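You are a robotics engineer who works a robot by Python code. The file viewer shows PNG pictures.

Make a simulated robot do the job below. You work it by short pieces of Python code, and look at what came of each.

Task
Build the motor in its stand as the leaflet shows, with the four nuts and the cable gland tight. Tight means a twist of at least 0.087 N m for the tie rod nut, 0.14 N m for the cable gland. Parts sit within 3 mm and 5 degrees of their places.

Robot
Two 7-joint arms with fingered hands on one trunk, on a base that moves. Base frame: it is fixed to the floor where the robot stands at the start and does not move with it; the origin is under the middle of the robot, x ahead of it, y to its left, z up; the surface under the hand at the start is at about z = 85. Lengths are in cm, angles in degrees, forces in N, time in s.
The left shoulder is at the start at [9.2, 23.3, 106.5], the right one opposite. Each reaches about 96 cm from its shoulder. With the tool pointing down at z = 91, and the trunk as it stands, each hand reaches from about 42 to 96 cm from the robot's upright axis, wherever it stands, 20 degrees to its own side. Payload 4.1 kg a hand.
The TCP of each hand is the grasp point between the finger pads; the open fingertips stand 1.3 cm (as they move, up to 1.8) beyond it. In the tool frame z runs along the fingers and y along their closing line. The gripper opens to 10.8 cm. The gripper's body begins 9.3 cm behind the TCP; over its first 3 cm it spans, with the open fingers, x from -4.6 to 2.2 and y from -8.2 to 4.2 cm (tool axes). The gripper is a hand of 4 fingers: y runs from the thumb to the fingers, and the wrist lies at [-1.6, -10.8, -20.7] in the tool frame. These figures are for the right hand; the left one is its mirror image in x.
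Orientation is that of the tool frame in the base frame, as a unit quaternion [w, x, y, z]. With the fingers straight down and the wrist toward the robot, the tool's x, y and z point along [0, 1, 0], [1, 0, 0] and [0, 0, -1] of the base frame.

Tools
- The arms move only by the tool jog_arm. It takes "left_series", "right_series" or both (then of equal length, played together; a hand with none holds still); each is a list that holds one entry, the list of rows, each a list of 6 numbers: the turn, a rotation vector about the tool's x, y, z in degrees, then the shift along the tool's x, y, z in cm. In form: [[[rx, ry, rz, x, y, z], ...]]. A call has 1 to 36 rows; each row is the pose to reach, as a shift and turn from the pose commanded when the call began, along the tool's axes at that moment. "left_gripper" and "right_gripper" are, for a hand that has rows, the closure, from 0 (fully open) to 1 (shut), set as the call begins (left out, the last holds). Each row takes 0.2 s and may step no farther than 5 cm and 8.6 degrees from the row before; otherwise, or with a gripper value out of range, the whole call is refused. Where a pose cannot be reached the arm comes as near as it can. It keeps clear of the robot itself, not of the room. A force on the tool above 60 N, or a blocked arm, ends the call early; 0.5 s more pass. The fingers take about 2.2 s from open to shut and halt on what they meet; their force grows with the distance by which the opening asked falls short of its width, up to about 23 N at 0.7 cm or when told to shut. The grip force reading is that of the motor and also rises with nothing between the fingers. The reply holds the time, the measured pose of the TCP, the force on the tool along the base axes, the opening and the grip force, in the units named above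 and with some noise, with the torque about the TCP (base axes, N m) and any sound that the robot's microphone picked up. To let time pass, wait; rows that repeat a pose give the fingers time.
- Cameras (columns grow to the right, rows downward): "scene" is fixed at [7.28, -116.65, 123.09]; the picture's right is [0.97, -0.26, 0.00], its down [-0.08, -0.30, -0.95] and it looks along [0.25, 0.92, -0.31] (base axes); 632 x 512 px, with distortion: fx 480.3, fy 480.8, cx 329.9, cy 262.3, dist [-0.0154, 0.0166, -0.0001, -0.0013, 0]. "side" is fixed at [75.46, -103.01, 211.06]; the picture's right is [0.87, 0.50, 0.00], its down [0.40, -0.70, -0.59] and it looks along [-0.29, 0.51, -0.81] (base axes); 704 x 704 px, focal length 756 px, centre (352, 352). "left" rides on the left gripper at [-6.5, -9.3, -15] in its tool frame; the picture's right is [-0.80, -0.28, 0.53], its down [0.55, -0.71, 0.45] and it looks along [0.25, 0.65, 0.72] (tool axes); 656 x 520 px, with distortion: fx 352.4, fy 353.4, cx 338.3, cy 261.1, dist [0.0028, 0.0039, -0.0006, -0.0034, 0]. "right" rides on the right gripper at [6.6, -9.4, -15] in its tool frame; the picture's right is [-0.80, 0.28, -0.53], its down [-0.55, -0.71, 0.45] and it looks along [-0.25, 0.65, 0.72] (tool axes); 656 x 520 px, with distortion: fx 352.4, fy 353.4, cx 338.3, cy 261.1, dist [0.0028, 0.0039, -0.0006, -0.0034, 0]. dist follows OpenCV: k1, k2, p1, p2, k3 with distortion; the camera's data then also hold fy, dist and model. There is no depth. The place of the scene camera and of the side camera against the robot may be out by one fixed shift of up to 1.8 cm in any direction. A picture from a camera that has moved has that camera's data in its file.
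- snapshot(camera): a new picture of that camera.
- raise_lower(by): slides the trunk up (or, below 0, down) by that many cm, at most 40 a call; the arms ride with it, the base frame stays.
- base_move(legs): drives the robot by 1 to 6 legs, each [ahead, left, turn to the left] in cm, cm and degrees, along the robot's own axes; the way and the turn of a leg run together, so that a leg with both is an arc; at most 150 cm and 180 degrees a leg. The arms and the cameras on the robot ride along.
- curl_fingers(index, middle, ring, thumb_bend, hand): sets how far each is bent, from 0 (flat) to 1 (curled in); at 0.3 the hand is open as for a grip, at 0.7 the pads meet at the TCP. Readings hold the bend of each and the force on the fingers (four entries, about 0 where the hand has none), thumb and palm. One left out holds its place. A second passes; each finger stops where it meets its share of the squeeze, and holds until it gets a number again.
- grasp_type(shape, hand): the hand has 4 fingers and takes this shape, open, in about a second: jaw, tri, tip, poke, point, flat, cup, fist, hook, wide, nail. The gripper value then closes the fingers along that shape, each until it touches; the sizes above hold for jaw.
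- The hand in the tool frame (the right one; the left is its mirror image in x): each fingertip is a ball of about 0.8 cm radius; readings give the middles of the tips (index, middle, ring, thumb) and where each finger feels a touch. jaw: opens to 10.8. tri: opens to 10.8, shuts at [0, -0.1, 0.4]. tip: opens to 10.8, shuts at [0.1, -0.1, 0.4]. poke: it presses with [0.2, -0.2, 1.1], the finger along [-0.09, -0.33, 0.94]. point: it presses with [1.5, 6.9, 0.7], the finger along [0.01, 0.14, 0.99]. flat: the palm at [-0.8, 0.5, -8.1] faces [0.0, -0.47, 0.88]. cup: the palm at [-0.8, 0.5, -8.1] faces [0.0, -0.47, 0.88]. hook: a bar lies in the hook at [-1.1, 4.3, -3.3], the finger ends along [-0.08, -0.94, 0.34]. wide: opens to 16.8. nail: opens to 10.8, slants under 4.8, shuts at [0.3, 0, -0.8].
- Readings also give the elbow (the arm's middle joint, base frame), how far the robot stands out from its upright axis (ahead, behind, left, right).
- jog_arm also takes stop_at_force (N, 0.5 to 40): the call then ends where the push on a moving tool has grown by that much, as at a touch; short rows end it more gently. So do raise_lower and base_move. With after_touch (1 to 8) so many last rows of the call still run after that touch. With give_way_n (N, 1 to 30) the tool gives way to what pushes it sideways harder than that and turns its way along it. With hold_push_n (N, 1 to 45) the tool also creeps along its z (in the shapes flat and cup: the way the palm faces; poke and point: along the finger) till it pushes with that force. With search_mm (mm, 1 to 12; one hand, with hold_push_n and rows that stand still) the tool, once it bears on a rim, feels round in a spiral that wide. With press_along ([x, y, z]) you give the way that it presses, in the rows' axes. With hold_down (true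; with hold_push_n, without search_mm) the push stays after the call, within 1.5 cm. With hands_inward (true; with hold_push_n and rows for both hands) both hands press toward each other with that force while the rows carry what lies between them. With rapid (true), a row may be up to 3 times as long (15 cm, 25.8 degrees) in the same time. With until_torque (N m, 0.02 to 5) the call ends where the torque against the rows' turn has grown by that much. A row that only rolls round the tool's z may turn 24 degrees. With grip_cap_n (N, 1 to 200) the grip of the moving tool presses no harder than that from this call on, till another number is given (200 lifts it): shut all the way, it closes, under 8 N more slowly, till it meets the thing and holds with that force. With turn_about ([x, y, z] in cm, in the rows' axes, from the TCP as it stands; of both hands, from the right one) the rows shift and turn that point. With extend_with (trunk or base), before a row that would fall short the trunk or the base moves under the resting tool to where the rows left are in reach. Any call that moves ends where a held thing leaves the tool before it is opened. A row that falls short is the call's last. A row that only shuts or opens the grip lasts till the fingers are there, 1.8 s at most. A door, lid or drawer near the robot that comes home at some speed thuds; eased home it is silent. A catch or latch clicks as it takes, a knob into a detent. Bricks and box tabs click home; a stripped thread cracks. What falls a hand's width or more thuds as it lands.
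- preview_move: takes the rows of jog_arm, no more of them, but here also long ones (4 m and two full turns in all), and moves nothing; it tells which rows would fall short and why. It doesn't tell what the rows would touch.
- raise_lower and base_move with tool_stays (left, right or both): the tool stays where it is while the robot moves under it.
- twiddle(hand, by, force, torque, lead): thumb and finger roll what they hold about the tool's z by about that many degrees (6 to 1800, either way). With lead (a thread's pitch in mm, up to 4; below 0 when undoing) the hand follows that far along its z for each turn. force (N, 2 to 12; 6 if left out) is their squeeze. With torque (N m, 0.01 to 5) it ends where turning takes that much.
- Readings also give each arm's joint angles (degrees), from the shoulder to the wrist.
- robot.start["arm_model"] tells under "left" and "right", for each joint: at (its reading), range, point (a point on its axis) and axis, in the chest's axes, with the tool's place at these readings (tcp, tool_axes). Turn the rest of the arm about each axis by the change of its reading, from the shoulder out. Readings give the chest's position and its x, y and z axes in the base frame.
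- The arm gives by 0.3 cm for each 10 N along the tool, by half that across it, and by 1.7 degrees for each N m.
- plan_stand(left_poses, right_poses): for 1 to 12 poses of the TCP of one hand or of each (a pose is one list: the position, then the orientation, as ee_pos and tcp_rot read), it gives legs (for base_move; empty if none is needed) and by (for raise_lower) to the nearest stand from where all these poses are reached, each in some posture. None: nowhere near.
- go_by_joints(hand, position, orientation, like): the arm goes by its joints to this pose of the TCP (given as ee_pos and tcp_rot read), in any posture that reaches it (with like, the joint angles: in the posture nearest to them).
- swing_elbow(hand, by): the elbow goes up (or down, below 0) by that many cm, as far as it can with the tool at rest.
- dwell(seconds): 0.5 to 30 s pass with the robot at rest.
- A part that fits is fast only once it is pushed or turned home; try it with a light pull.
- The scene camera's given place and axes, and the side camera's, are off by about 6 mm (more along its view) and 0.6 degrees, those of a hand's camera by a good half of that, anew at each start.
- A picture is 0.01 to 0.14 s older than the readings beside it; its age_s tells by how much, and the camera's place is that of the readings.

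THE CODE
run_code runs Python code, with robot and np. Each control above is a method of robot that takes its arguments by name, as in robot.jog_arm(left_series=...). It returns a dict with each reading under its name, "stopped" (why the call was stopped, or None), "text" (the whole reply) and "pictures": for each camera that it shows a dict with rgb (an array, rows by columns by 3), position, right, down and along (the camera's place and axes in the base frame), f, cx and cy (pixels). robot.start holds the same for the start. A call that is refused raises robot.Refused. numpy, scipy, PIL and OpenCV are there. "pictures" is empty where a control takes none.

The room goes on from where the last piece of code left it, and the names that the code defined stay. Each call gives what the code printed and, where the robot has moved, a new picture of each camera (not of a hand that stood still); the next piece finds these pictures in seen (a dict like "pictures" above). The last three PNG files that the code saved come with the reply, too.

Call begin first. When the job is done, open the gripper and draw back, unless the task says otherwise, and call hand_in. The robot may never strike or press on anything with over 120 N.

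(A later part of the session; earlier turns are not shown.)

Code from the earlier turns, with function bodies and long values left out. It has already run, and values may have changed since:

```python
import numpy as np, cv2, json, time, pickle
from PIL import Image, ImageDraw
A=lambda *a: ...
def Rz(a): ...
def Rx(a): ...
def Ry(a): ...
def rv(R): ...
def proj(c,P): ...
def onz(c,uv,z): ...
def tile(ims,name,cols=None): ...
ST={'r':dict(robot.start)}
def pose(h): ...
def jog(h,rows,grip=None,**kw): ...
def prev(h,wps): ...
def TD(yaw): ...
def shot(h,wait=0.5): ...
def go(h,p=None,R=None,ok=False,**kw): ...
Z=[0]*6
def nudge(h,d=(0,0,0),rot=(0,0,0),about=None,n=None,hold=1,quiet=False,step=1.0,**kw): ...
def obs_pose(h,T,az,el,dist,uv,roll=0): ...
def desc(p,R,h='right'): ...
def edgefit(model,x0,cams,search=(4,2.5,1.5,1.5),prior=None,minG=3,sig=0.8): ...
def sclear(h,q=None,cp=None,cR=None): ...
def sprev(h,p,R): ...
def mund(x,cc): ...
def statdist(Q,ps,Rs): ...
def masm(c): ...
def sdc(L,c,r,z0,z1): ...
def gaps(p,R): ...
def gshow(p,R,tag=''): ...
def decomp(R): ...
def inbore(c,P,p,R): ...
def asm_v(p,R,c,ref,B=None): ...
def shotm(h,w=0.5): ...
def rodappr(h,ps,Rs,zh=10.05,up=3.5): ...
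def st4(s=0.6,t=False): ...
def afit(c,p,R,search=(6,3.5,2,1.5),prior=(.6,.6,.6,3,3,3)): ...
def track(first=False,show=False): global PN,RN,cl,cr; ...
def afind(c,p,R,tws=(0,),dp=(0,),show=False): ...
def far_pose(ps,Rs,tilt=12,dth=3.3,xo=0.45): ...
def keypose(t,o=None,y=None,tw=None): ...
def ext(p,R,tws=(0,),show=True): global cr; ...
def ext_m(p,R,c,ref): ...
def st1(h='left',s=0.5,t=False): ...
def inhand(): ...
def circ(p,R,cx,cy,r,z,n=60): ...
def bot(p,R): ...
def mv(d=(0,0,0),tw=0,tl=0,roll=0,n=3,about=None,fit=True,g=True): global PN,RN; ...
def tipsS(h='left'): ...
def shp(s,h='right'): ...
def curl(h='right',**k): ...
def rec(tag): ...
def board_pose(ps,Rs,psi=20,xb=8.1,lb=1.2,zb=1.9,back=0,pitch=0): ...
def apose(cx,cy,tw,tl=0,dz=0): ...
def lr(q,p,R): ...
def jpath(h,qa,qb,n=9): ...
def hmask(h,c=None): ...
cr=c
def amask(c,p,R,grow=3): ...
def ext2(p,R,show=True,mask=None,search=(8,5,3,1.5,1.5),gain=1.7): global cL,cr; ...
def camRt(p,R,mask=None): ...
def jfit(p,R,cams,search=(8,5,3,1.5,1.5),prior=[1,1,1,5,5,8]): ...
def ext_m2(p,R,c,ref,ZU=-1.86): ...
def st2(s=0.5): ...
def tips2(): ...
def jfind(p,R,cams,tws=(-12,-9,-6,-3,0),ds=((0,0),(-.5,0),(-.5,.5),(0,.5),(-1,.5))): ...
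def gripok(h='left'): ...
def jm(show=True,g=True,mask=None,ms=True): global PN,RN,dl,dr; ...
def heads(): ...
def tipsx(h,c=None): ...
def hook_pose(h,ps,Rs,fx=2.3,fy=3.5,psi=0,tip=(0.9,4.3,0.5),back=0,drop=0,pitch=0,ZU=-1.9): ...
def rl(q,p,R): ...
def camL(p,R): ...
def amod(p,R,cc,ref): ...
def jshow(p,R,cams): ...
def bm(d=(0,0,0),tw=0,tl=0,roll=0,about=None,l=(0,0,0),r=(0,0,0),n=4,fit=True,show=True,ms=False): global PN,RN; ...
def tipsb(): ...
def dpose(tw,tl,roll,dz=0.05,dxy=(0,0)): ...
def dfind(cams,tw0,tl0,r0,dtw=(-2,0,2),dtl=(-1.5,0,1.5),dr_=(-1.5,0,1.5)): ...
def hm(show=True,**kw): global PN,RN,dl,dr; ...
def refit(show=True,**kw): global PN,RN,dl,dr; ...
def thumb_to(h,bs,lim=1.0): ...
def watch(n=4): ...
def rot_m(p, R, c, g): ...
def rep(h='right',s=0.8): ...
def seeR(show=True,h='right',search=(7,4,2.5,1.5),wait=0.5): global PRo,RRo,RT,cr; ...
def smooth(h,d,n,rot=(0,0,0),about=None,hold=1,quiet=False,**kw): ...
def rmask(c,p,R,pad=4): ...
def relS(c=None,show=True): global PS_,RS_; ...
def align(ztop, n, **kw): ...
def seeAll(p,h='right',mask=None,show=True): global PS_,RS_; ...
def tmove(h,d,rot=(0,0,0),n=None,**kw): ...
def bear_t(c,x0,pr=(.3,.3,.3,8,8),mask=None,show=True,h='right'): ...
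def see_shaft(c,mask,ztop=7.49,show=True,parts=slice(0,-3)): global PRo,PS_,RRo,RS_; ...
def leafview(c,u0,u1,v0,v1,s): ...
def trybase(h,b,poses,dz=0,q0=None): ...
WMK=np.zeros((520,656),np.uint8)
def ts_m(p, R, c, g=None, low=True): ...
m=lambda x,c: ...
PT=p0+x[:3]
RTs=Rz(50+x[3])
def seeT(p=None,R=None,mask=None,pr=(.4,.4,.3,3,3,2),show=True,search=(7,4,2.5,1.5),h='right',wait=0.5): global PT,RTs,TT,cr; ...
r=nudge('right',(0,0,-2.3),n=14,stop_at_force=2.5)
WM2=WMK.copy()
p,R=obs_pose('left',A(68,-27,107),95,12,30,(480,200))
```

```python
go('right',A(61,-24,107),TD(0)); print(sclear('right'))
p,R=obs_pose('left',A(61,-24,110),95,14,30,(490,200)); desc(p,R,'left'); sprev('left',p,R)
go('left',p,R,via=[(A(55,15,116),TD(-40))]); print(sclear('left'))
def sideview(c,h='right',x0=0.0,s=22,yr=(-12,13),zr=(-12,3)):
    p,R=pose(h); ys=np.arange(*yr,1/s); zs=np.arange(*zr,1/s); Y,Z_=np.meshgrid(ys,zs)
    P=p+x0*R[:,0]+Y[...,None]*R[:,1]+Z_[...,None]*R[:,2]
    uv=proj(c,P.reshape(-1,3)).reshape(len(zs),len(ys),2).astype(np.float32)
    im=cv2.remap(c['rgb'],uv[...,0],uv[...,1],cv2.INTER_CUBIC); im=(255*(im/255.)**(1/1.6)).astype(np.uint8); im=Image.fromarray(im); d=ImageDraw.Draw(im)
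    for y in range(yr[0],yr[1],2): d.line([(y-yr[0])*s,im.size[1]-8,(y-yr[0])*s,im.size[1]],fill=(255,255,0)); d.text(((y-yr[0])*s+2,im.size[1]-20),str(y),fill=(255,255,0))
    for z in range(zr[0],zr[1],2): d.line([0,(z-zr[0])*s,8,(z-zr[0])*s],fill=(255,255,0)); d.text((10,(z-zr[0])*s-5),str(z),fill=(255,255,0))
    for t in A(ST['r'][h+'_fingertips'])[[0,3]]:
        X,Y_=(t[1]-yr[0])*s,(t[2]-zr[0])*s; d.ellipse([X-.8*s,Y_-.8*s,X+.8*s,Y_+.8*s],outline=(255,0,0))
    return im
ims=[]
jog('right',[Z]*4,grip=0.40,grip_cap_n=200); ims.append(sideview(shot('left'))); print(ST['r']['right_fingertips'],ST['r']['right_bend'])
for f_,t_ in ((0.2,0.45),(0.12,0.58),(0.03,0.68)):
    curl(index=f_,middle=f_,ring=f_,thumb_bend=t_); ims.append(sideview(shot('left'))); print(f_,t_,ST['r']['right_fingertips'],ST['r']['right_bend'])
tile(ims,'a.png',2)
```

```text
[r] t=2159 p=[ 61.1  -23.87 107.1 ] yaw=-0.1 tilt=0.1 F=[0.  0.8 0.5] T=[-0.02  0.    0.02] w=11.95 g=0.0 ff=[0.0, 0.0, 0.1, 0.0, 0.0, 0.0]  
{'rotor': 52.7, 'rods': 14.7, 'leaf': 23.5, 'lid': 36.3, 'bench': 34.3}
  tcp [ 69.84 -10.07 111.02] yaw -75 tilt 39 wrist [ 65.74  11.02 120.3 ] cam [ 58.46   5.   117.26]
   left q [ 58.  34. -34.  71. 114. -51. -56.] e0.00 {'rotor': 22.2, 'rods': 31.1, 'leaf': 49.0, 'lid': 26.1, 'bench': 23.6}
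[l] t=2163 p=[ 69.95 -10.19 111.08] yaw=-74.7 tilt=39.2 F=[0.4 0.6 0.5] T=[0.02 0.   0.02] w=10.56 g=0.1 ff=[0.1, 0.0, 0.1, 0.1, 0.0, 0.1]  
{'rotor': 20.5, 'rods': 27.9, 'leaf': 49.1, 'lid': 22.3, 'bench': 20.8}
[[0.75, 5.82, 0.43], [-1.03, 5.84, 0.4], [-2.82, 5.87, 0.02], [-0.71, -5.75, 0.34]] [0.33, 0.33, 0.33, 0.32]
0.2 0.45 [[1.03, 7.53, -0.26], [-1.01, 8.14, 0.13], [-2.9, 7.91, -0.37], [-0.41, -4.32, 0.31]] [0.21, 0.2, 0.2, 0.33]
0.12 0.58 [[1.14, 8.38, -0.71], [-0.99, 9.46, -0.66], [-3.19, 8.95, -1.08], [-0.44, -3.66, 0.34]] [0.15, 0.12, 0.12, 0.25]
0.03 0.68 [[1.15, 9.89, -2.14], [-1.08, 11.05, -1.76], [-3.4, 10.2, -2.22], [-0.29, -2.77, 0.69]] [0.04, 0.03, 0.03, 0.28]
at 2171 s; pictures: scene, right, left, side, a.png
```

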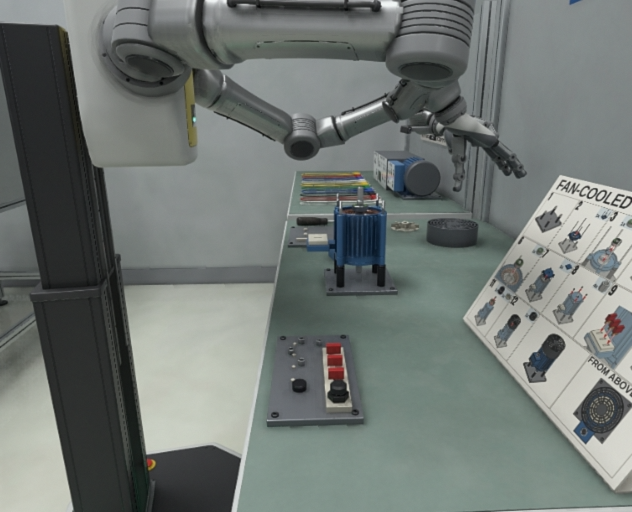

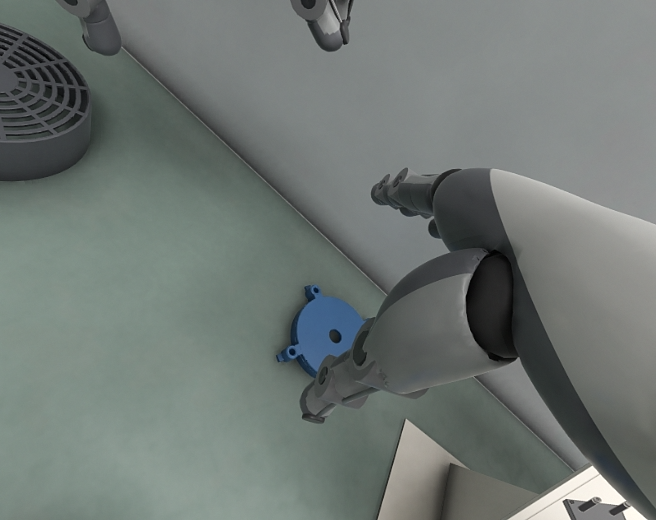

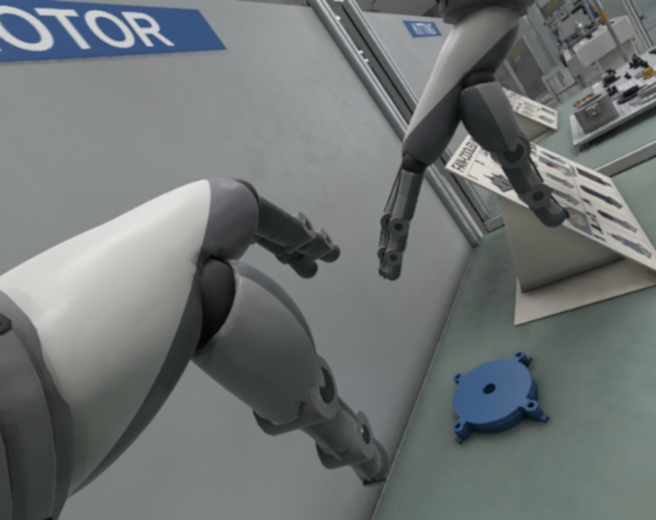

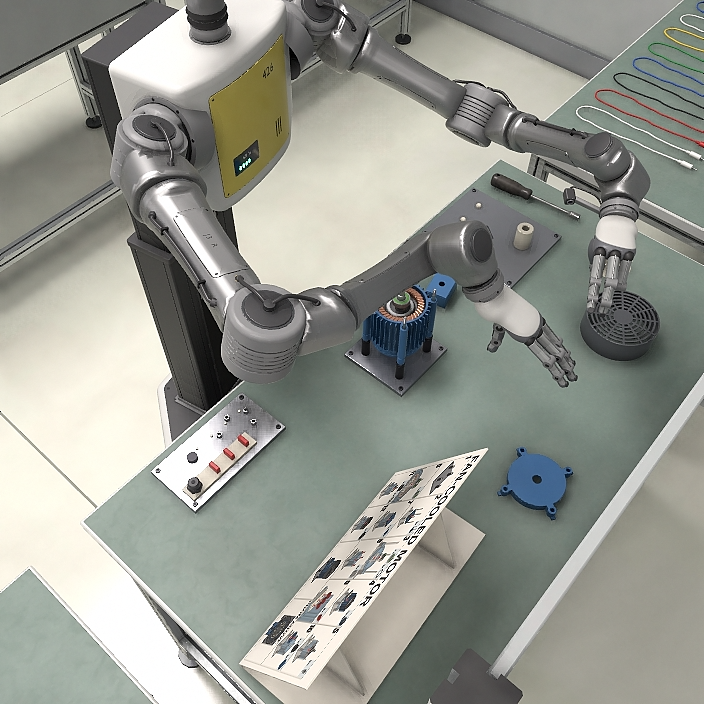

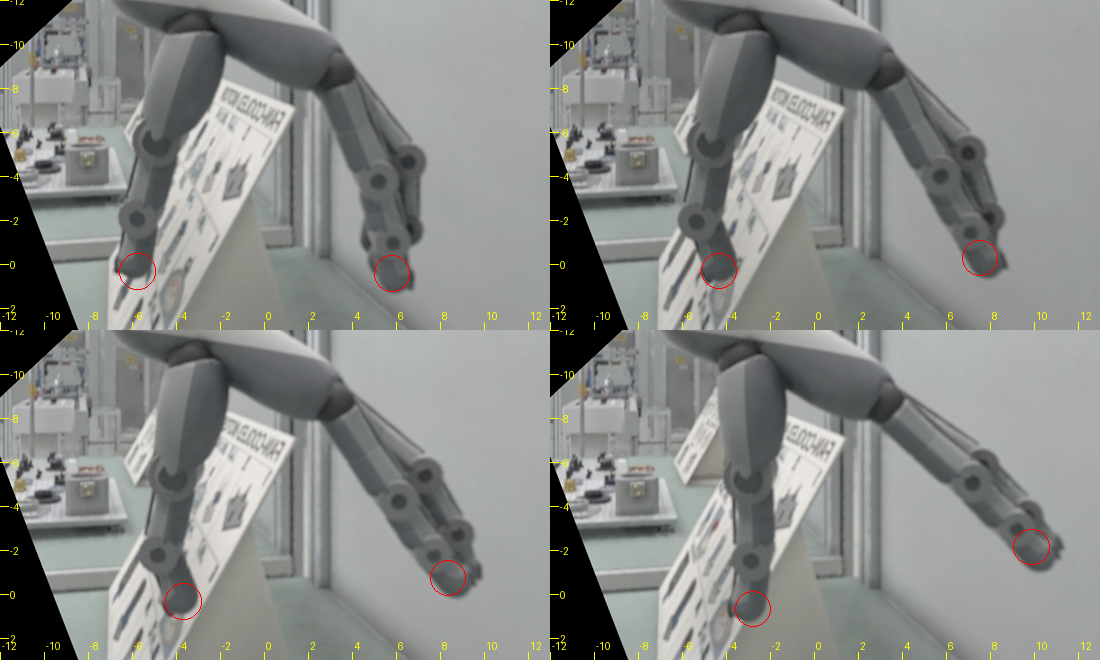

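```python
go('left',A(50,25,116),TD(-30))
shp('wide'); jog('right',[Z]*2,grip=0.3)
go('right',A(72.5,-31.5,95),TD(5)); c=shot('right'); c['mask']=WMK
u=A([(0,0)]); 
C0=onz(seen['right'] if False else c,proj(c,A(73.5,-32.6,86.8)),86.8)
best=[]
for d in ((-0.7,0),(-0.7,-.5),(-1.2,0),(-0.3,0)):
  for yw in (48,52):
    p0=A(74.1+d[0],-32.6+d[1],86.8); m=lambda x,cc:ts_m(p0+x[:3],Rz(yw+x[3]),cc)
    x,inf=edgefit(m,np.zeros(4),[c],search=(9,5,2.5,1.5),prior=[1,1,.03,5]); best.append((int(inf.split()[1].split('/')[0])*float(inf.split()[-1]),p0+x[:3],yw+x[3]))
best.sort(key=lambda a:-a[0]); print(best[:3])
seeT(best[0][1],Rz(best[0][2]),pr=(.4,.4,.03,.2,.2,2))
```

```text
[l] t=2174 p=[ 50.03  25.19 116.18] yaw=-30.2 tilt=0.2 F=[ 0.5  0.  -1. ] T=[ 0.01 -0.01 -0.01] w=10.56 g=0.0 ff=[0.0, 0.0, 0.1, 0.0, 0.0, 0.1]  
[r] t=2180 p=[ 72.66 -31.31  94.79] yaw=5.1 tilt=0.1 F=[-0.5 -0.3 -0.4] T=[ 0.02  0.02 -0.02] w=11.74 g=0.0 ff=[0.0, 0.0, 0.0, 0.1, 0.1, 0.0]  
[(109.25, array([ 73.74, -32.72,  86.81]), np.float64(46.924024080703994)), (109.03999999999999, array([ 73.74, -32.72,  86.81]), np.float64(46.92338609366763)), (109.03999999999999, array([ 73.74, -32.72,  86.81]), np.float64(46.92352579911493))]
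   shield [ 73.7  -32.76  86.8 ] tilt [-0.  0.] yaw 46.9 in tool [-1.47  0.98  8.03] used 114/148 med 0.13px in 0.93
at 2181 s; pictures: scene, right, left, side, a.png
```

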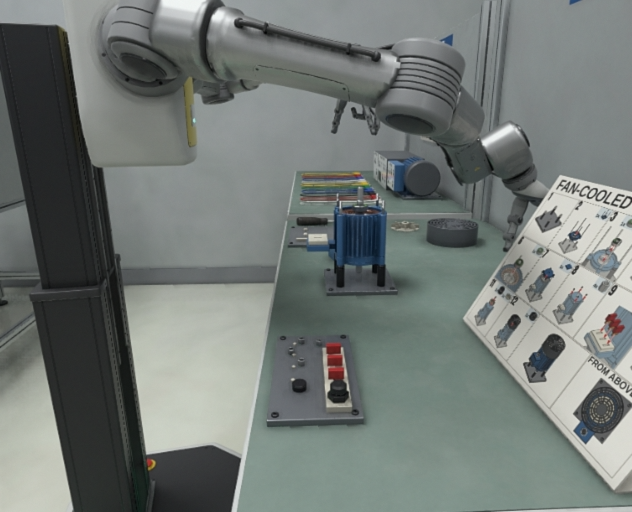

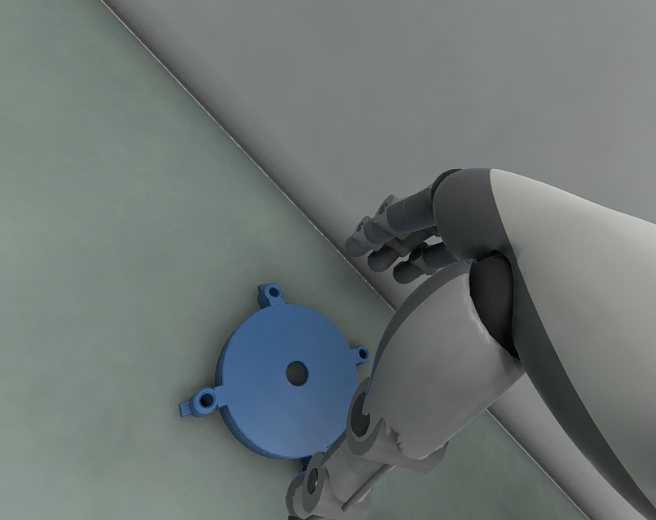

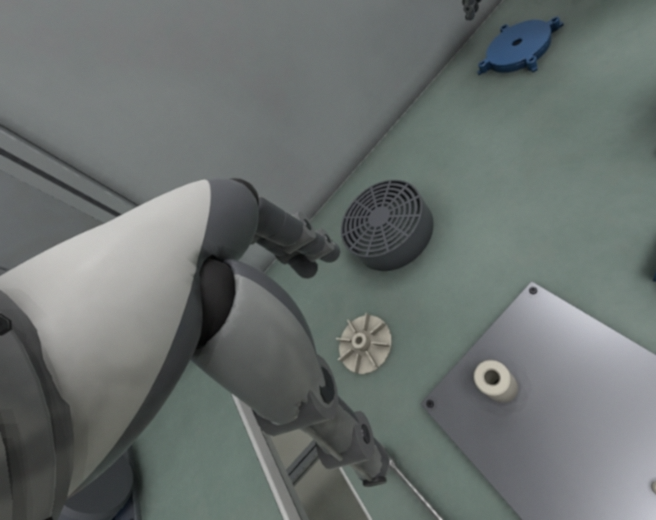

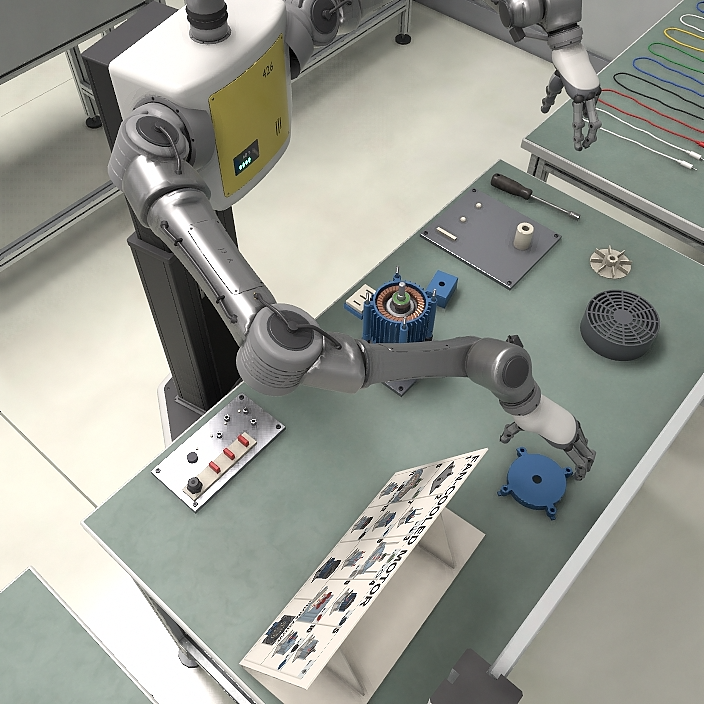

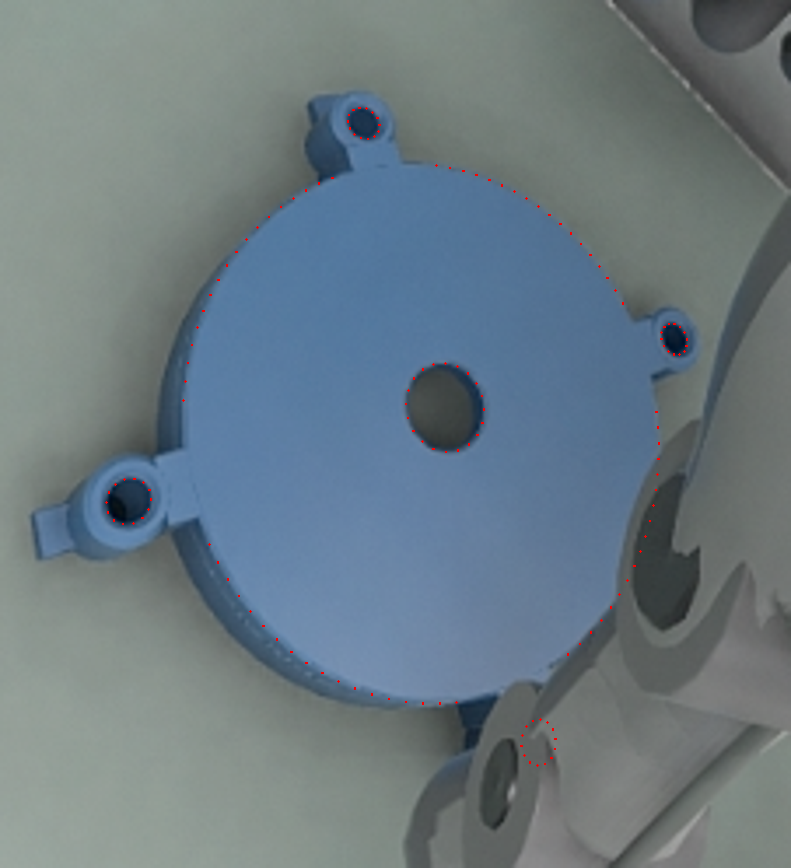

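```python
R=TD(1.9)@Ry(6)@Rx(-2.5); T=A(PT[0],PT[1],88.6)-R@A(-0.75,-0.05,0.2)
go('right',T,R); print(sclear('right'))
seeT(PT,RTs,pr=(.4,.4,.05,.2,.2,2),show=False)
p,R=pose('right'); d=PT-(cr['tp']+cr['tR']@A(-0.75,-0.05,0.2)); d[2]=0; print(d)
nudge('right',d+A(0,0,-1.0),quiet=True); jog('right',[Z]*3,grip=0.345)
r=nudge('right',(0,0,-2.0),n=14,stop_at_force=3); rep()
seeT(PT,RTs,mask=WM2,pr=(.4,.4,.1,.3,.3,2))
```

```text
[r] t=2182 p=[ 73.82 -31.97  88.89] yaw=1.7 tilt=6.3 F=[-0.5  0.  -1.2] T=[ 0.    0.   -0.05] w=11.74 g=0.1 ff=[0.1, 0.0, 0.0, 0.0, 0.0, 0.0]  
{'rotor': 52.7, 'rods': 13.1, 'leaf': 5.8, 'lid': 32.2, 'bench': 15.5}
   shield [ 73.7  -32.61  86.82] tilt [-0.1  0. ] yaw 46.9 in tool [-0.83 -0.21  1.96] used 94/148 med 0.21px in 0.90
[-0.09  0.09  0.  ]
[r] t=2188 p=[ 73.68 -31.85  86.13] yaw=1.7 tilt=6.3 F=[-0.6 -0.2  2.6] T=[-0.05  0.11 -0.01] w=10.84 g=0.2 ff=[0.0, 0.1, 0.0, 0.0, 3.4, 0.1] STOP:stopped in row 15 (right hand): the force on the tool changed by as much as was asked 
  F [-1.29, -0.49, 2.64] T [-0.03  0.17  0.  ] w 10.87 g 0.1 ff [0.0, 0.0, 0.1, 0.1, 2.9, 0.0] 
     tips [[1.01, 6.22, 0.32], [-1.09, 6.18, 0.41], [-2.78, 6.32, -0.14], [-0.79, -6.28, 0.09]] touch [None, None, None, [-0.82, -6.0, 0.45]]
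   shield [ 73.68 -32.59  86.78] tilt [-0.1 -0.1] yaw 46.8 in tool [-0.64 -0.01 -0.73] used 69/148 med 0.23px in 0.86
at 2189 s; pictures: scene, right, side, a.png
```

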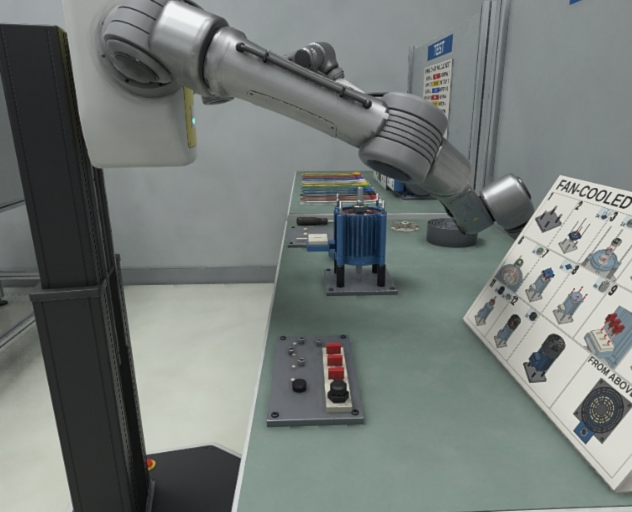

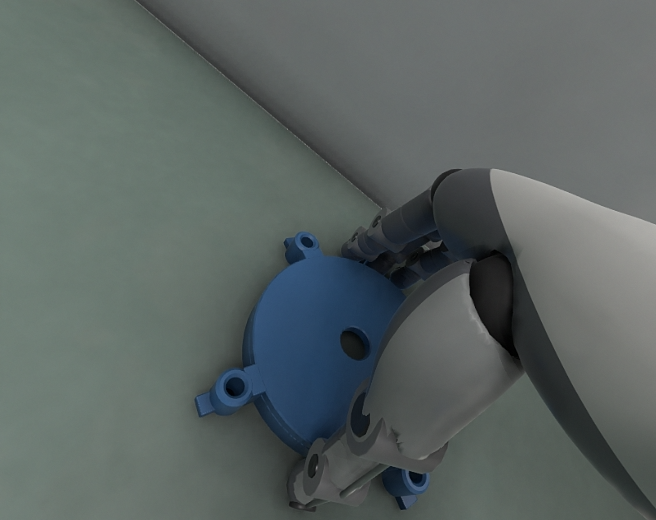

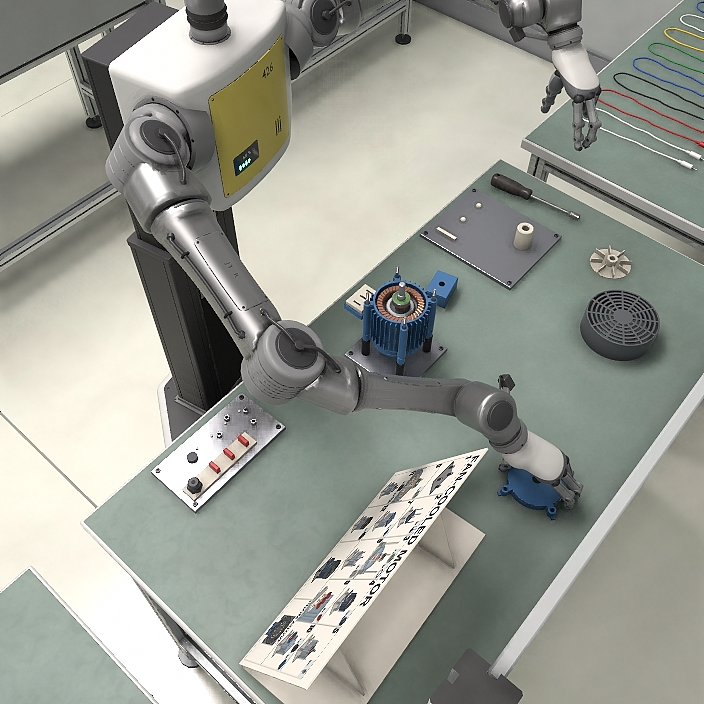

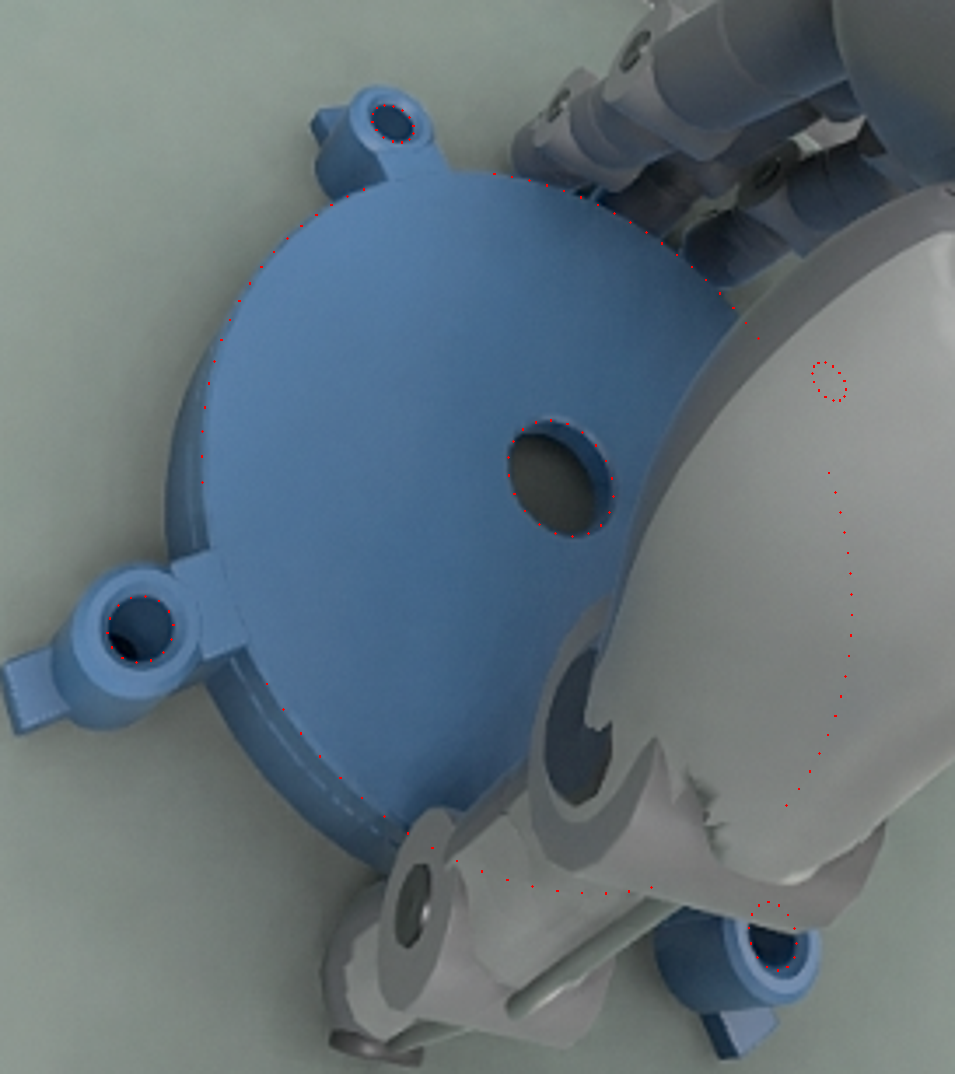

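```python
nudge('right',(0,0,0.17),quiet=True)
jog('right',[Z]*8,grip=0.5,grip_cap_n=9); rep()
seeT(PT,RTs,mask=WM2,pr=(.4,.4,.1,1,1,2),show=False)
for k in range(3):
    r=nudge('right',(0,0,0.3),n=2,quiet=True); rep(); seeT(mask=WM2,show=(k==2))
    if r['stopped']: print(r['stopped']); break
```

```text
F [-0.55, -0.38, 0.43] T [-0.04 -0.02  0.03] w 9.77 g 8.8 ff [3.6, 3.3, 2.2, 0.1, 10.2, 0.0] 
     tips [[0.93, 5.53, 0.57], [-0.98, 5.72, 0.42], [-2.9, 5.32, 0.03], [-0.71, -5.81, 0.17]] touch [[0.71, 5.01, 0.37], [-0.89, 5.2, 0.45], [-2.58, 4.74, 0.12], [-0.56, -5.3, -0.29]]
   shield [ 73.74 -32.66  86.81] tilt [-0.1 -0.3] yaw 46.5 in tool [-0.65  0.01 -0.56] used 70/148 med 0.14px in 0.91
  F [0.35, 0.31, -2.24] T [ 0.04 -0.01 -0.01] w 9.77 g 9.1 ff [4.0, 3.6, 1.6, 0.0, 8.7, 0.0] 
     tips [[0.93, 5.53, 0.57], [-0.88, 5.79, 0.34], [-2.69, 5.47, -0.02], [-0.71, -5.81, 0.17]] touch [[0.65, 4.93, 0.51], [-0.87, 5.24, 0.42], [-2.52, 4.76, 0.08], [-0.63, -5.22, -0.39]]
   shield [ 73.71 -32.69  87.05] tilt [ 0.1 -0.8] yaw 46.6 in tool [-0.64  0.01 -0.56] used 72/148 med 0.14px in 0.89
  F [0.23, 0.06, -2.62] T [ 0.04  0.03 -0.01] w 9.77 g 8.9 ff [4.1, 3.4, 1.7, 0.0, 8.7, 0.1] 
     tips [[0.93, 5.53, 0.57], [-0.88, 5.79, 0.34], [-2.69, 5.47, -0.02], [-0.71, -5.81, 0.17]] touch [[0.66, 5.0, 0.53], [-0.85, 5.18, 0.37], [-2.59, 4.84, 0.1], [-0.67, -5.2, -0.52]]
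   shield [ 73.78 -32.58  87.3 ] tilt [ 0.2 -0.8] yaw 46.5 in tool [-0.64  0.01 -0.56] used 72/148 med 0.16px in 0.89
  F [0.18, 0.16, -2.45] T [ 0.04  0.02 -0.02] w 9.99 g 8.9 ff [4.5, 3.9, 1.0, 0.0, 8.7, 0.0] 
     tips [[0.91, 5.48, 0.48], [-0.98, 5.81, 0.38], [-2.71, 5.31, -0.03], [-0.69, -5.8, 0.25]] touch [[0.64, 5.03, 0.51], [-0.89, 5.23, 0.35], [-2.44, 4.82, 0.43], [-0.59, -5.08, -0.5]]
   shield [ 73.83 -32.73  87.52] tilt [ 0.4 -5.5] yaw 46.2 in tool [-0.67  0.   -0.49] used 74/148 med 0.18px in 0.92
at 2201 s; pictures: scene, right, side, a.png
```

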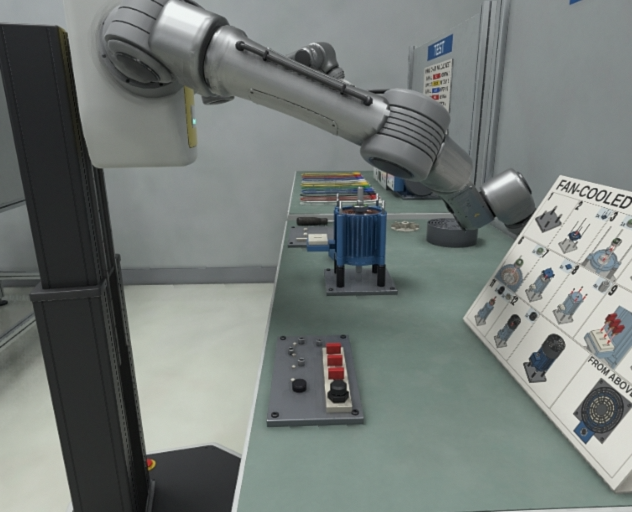

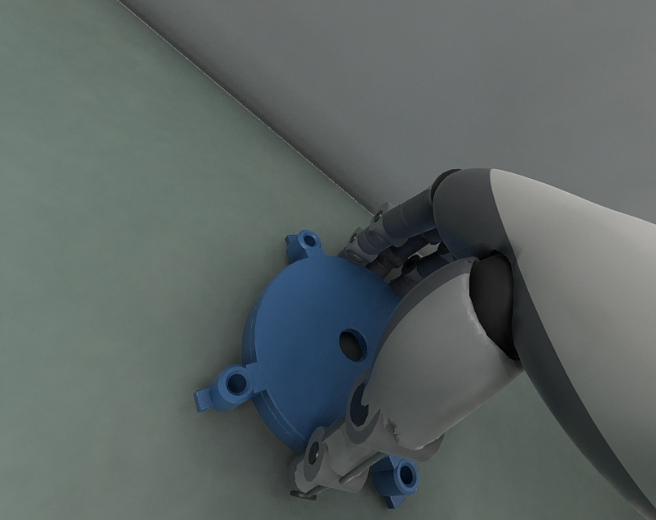

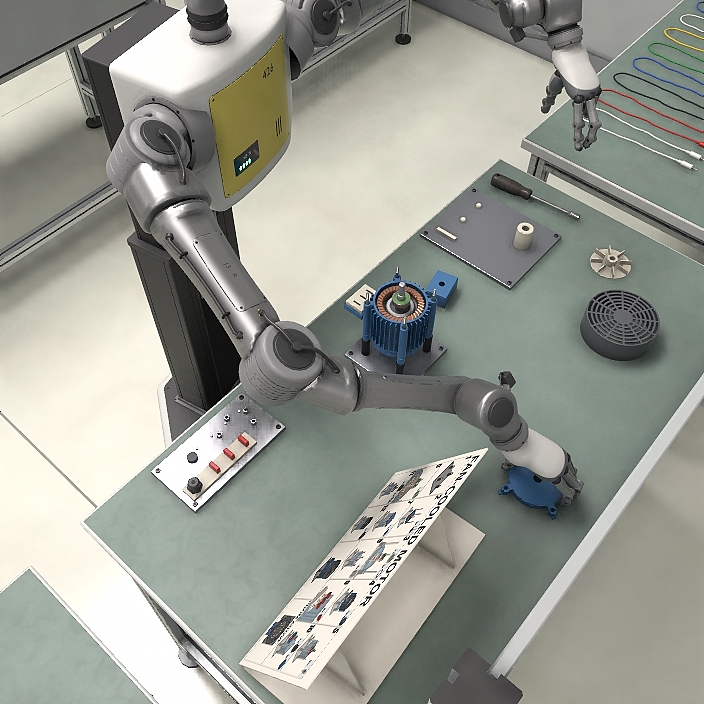

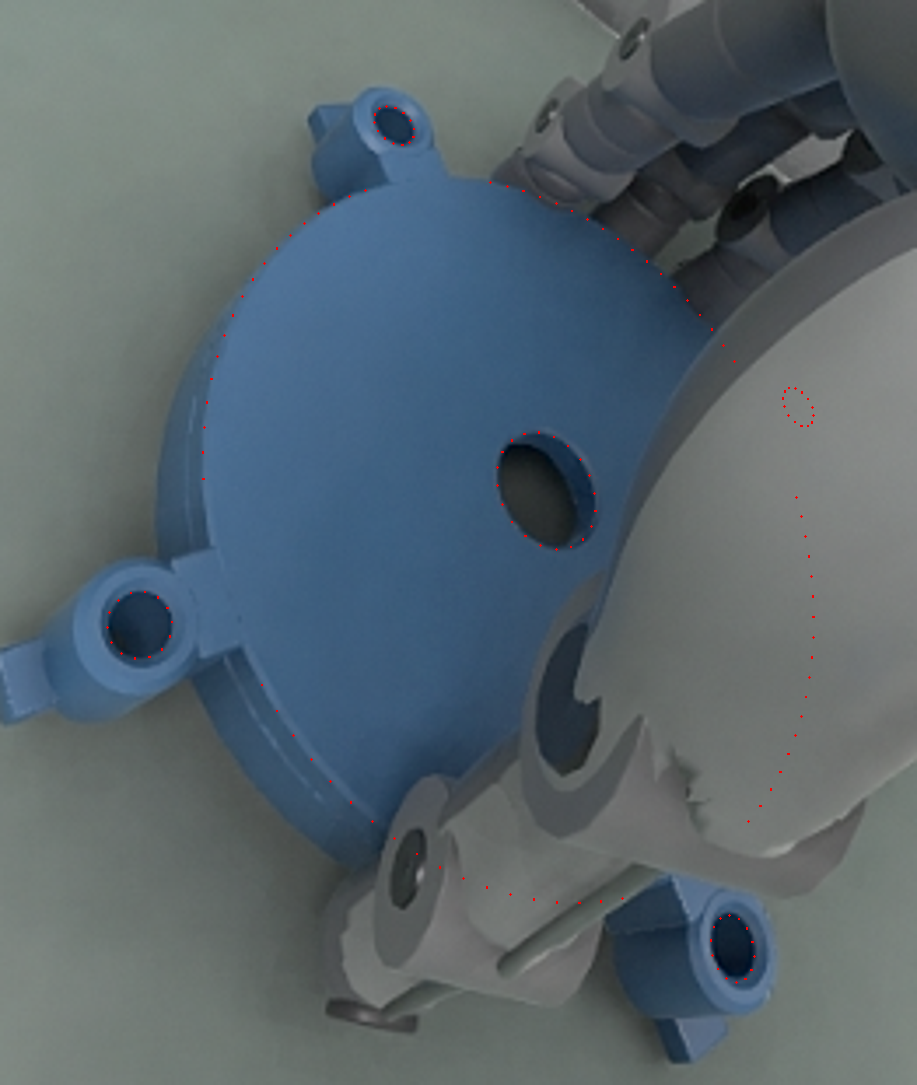

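```python
r=nudge('right',(0,0,-0.9),n=6,stop_at_force=5)
jog('right',[Z]*4,grip=0.335); seeT(A(73.75,-32.68,86.8),Rz(46.3),mask=WM2,pr=(.4,.4,.05,.3,.3,2),show=False)
p,R=pose('right'); d=PT-(cr['tp']+cr['tR']@A(-0.8,-0.05,-0.5)); d[2]=0.3; print(d)
nudge('right',d,R@A(0,2.5,0),about=p+R@A(-0.8,0,0.3))
r=nudge('right',(0,0,-0.8),n=8,stop_at_force=2.5); rep()
nudge('right',(0,0,0.15),quiet=True)
jog('right',[Z]*6,grip=0.52,grip_cap_n=15); rep()
seeT(PT,RTs,mask=WM2,pr=(.4,.4,.1,1,1,2),show=False)
for k in range(3):
    r=nudge('right',(0,0,0.3),n=2,quiet=True); rep(); seeT(mask=WM2,show=(k==2))
    if r['stopped']: print(r['stopped']); break
```

```text
[r] t=2202 p=[ 73.8 -31.9  86.8] yaw=1.6 tilt=6.8 F=[-0.2 -0.7  0.5] T=[ 0.04 -0.13 -0.01] w=9.99 g=9.4 ff=[3.4, 3.6, 0.2, 0.0, 7.0, 0.0] STOP:stopped in row 6 (right hand): the force on the tool changed by as much as was asked 
   shield [ 73.9  -32.5   86.79] tilt [-0. -0.] yaw 47.0 in tool [-0.56  0.12 -0.02] used 84/148 med 0.19px in 0.93
[0.18 0.29 0.3 ]
[r] t=2206 p=[ 73.86 -31.51  87.22] yaw=1.5 tilt=8.5 F=[-0.1 -0.3  0.8] T=[0.01 0.   0.01] w=11.24 g=0.0 ff=[0.0, 0.0, 0.0, 0.0, 0.0, 0.1]  
[r] t=2208 p=[ 73.88 -31.83  86.37] yaw=1.4 tilt=8.5 F=[-0.3  0.3  0.5] T=[-0.01 -0.01  0.02] w=11.24 g=0.0 ff=[0.1, 0.1, 0.1, 0.1, 0.0, 0.1]  
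  F [0.07, -0.45, -0.22] T [-0.01  0.01  0.  ] w 11.24 g 0.0 ff [0.0, 0.1, 0.1, 0.0, 0.0, 0.0] 
     tips [[0.86, 6.29, 0.32], [-1.05, 6.35, 0.29], [-2.72, 6.33, -0.12], [-0.8, -6.47, 0.11]] touch None
  F [1.0, -0.8, 0.7] T [ 0.   -0.18 -0.07] w 9.93 g 15.3 ff [5.5, 5.7, 3.5, 0.0, 13.2, 0.0] 
     tips [[0.92, 5.53, 0.48], [-1.0, 5.79, 0.47], [-2.73, 5.42, 0.02], [-0.7, -5.65, 0.34]] touch [[0.74, 5.06, 0.77], [-0.88, 5.34, 0.51], [-2.54, 5.02, 0.32], [-0.82, -4.97, -0.26]]
   shield [ 74.05 -32.58  86.76] tilt [ 0.1 -0.3] yaw 47.3 in tool [-0.79  0.12 -0.33] used 72/148 med 0.20px in 0.92
  F [-0.04, -0.64, 0.33] T [-0.04 -0.09  0.  ] w 9.86 g 14.7 ff [4.7, 6.9, 2.6, 0.0, 12.8, 0.0] 
     tips [[0.86, 5.3, 0.62], [-0.94, 5.81, 0.51], [-2.75, 5.26, 0.02], [-0.64, -5.61, 0.17]] touch [[0.68, 5.0, 0.92], [-0.85, 5.34, 0.49], [-2.63, 4.97, 0.38], [-0.8, -5.12, -0.01]]
   shield [ 74.12 -32.58  86.93] tilt [ 1.3 -0.2] yaw 47.7 in tool [-0.78  0.12 -0.19] used 79/148 med 0.16px in 0.95
  F [-0.18, -0.19, -2.35] T [0.03 0.   0.01] w 9.95 g 14.8 ff [4.7, 7.1, 2.4, 0.0, 12.6, 0.0] 
     tips [[0.86, 5.3, 0.62], [-0.9, 5.78, 0.39], [-2.8, 5.17, 0.13], [-0.71, -5.59, 0.33]] touch [[0.67, 4.95, 0.68], [-0.79, 5.34, 0.48], [-2.65, 4.69, 0.26], [-0.69, -4.98, 0.13]]
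   shield [ 74.17 -32.45  87.02] tilt [ 2.2 -0.9] yaw 48.1 in tool [-0.76  0.16 -0.11] used 88/148 med 0.20px in 0.84
  F [0.06, -0.09, -2.54] T [-0.01  0.04 -0.02] w 9.89 g 14.8 ff [4.3, 6.9, 2.4, 0.1, 11.9, 0.0] 
     tips [[0.86, 5.3, 0.62], [-0.9, 5.78, 0.39], [-2.85, 5.12, -0.04], [-0.71, -5.59, 0.33]] touch [[0.67, 4.95, 0.68], [-0.81, 5.29, 0.41], [-2.69, 4.76, 0.27], [-0.65, -5.02, 0.11]]
   shield [ 74.07 -32.49  87.37] tilt [ 2.2 -1. ] yaw 48.1 in tool [-0.77  0.15 -0.12] used 85/148 med 0.17px in 0.86
at 2220 s; pictures: scene, side, a.png
```

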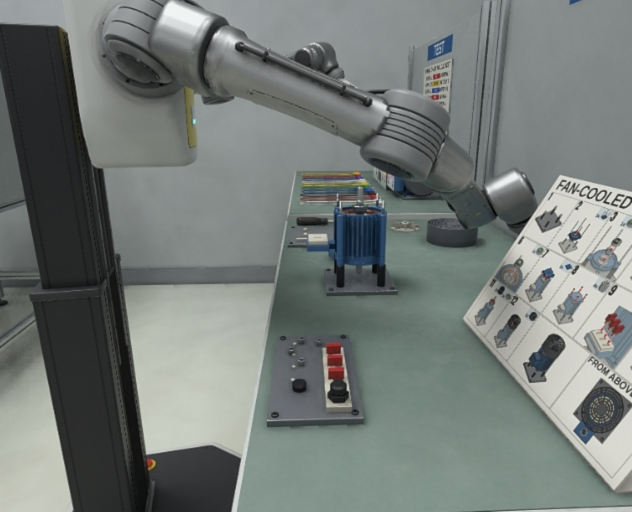

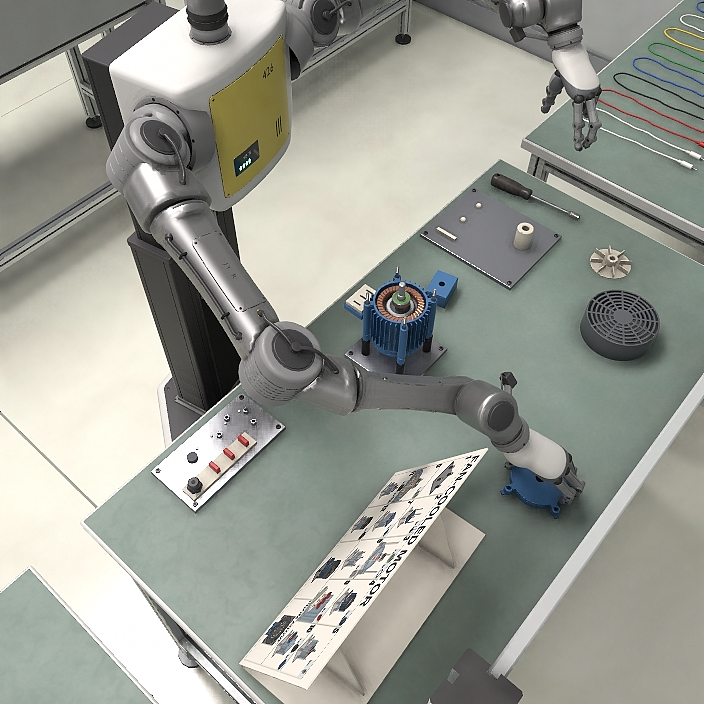

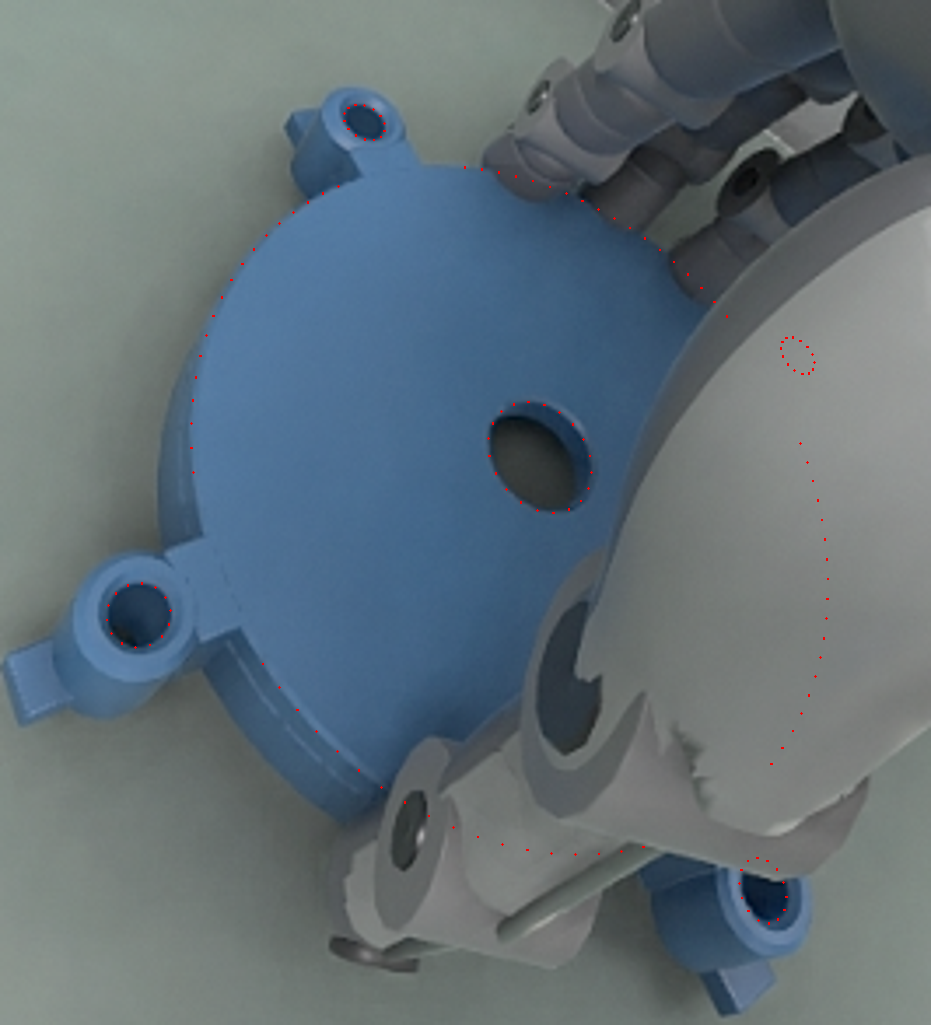

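```python
r=nudge('right',(0,0,-0.7),n=6,stop_at_force=5)
jog('right',[Z]*4,grip=0.33); seeT(A(74.1,-32.5,86.8),Rz(48),mask=WM2,pr=(.4,.4,.05,.3,.3,2),show=False)
yw=np.degrees(np.arctan2(RTs[1,0],RTs[0,0]))-45
R=TD(yw)@Ry(1)@Rx(-2.0); T=A(PT[0],PT[1],86.9)-R@A(-0.3,-0.03,0.2); 
e=A(T-cr['tp']); nudge('right',e,rv(R@cr['tR'].T)); jog('right',[Z]*3,grip=0.345)
r=nudge('right',(0,0,-1.3),n=12,stop_at_force=3); rep()
seeT(PT,RTs,mask=WM2,pr=(.4,.4,.1,.3,.3,2),show=False)
jog('right',[Z]*6,grip=0.455,grip_cap_n=9); rep()
seeT(PT,RTs,mask=WM2,pr=(.4,.4,.1,1,1,2),show=False)
r=smooth('right',(0,0,1.6),5); rep(); seeT(mask=WM2)
```

```text
[r] t=2222 p=[ 74.02 -31.72  86.9 ] yaw=1.4 tilt=8.5 F=[-1.  -0.6  2.5] T=[-0.05 -0.29 -0.04] w=9.84 g=14.8 ff=[4.4, 6.6, 3.3, 0.0, 12.9, 0.0]  
   shield [ 74.24 -32.51  86.81] tilt [-0.2 -0.1] yaw 48.5 in tool [-0.78  0.12 -0.18] used 74/148 med 0.20px in 0.93
[r] t=2225 p=[ 74.11 -32.3   87.27] yaw=3.5 tilt=2.3 F=[0.4 0.8 0.7] T=[ 0.02  0.   -0.01] w=11.08 g=0.0 ff=[0.0, 0.0, 0.0, 0.0, 0.0, 0.0]  
[r] t=2229 p=[ 74.01 -32.13  86.09] yaw=3.6 tilt=2.4 F=[-0.8 -0.2  0.4] T=[-0.03  0.07  0.02] w=10.84 g=0.0 ff=[0.0, 0.1, 0.0, 0.1, 1.5, 0.1] STOP:stopped in row 12 (right hand): the force on the tool changed by as much as was asked 
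  F [0.1, 0.27, 0.92] T [-0.02  0.    0.  ] w 12.73 g 0.1 ff [0.0, 0.0, 0.1, 0.1, 0.0, 0.0] 
     tips [[0.91, 6.04, 0.49], [-1.11, 6.29, 0.43], [-2.77, 6.39, 0.02], [-0.76, -6.57, 0.0]] touch None
   shield [ 74.06 -32.46  86.76] tilt [-0.1 -0.1] yaw 48.6 in tool [-0.3   0.07 -0.69] used 75/148 med 0.20px in 0.93
  F [-0.18, -0.5, 2.95] T [0.01 0.12 0.02] w 10.16 g 8.9 ff [5.6, 2.6, 0.1, 0.1, 10.4, 0.0] 
     tips [[0.94, 5.78, 0.5], [-0.94, 5.68, 0.51], [-2.79, 5.5, 0.01], [-0.68, -5.81, 0.18]] touch [[0.84, 5.14, 0.19], [-0.85, 5.2, 0.43], None, [-0.48, -5.48, 0.03]]
   shield [ 74.08 -32.5   86.78] tilt [-0.  -0.4] yaw 48.4 in tool [-0.28  0.05 -0.58] used 76/148 med 0.20px in 0.91
[r] t=2235 p=[ 73.98 -32.21  87.65] yaw=3.5 tilt=2.5 F=[-0.2 -0.2 -2.4] T=[ 0.   -0.05 -0.03] w=10.16 g=8.7 ff=[4.4, 3.2, 0.1, 0.0, 7.7, 0.1]  
  F [-1.49, -0.41, 1.16] T [-0.03  0.02 -0.05] w 9.6 g 5.0 ff [0.0, 1.7, 0.0, 0.0, 2.4, 0.0] 
     tips [[0.86, 5.45, 0.66], [-1.0, 5.21, 0.33], [-2.77, 5.22, 0.0], [-0.63, -5.03, 0.44]] touch [None, [-0.66, 5.32, 1.31], None, [-0.39, -4.62, 0.9]]
   shield [ 74.07 -32.53  88.46] tilt [2.6 4. ] yaw 47.5 in tool [-0.28  0.04 -0.61] used 27/148 med 0.72px in 0.41
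at 2237 s; pictures: scene, right, side, a.png
```

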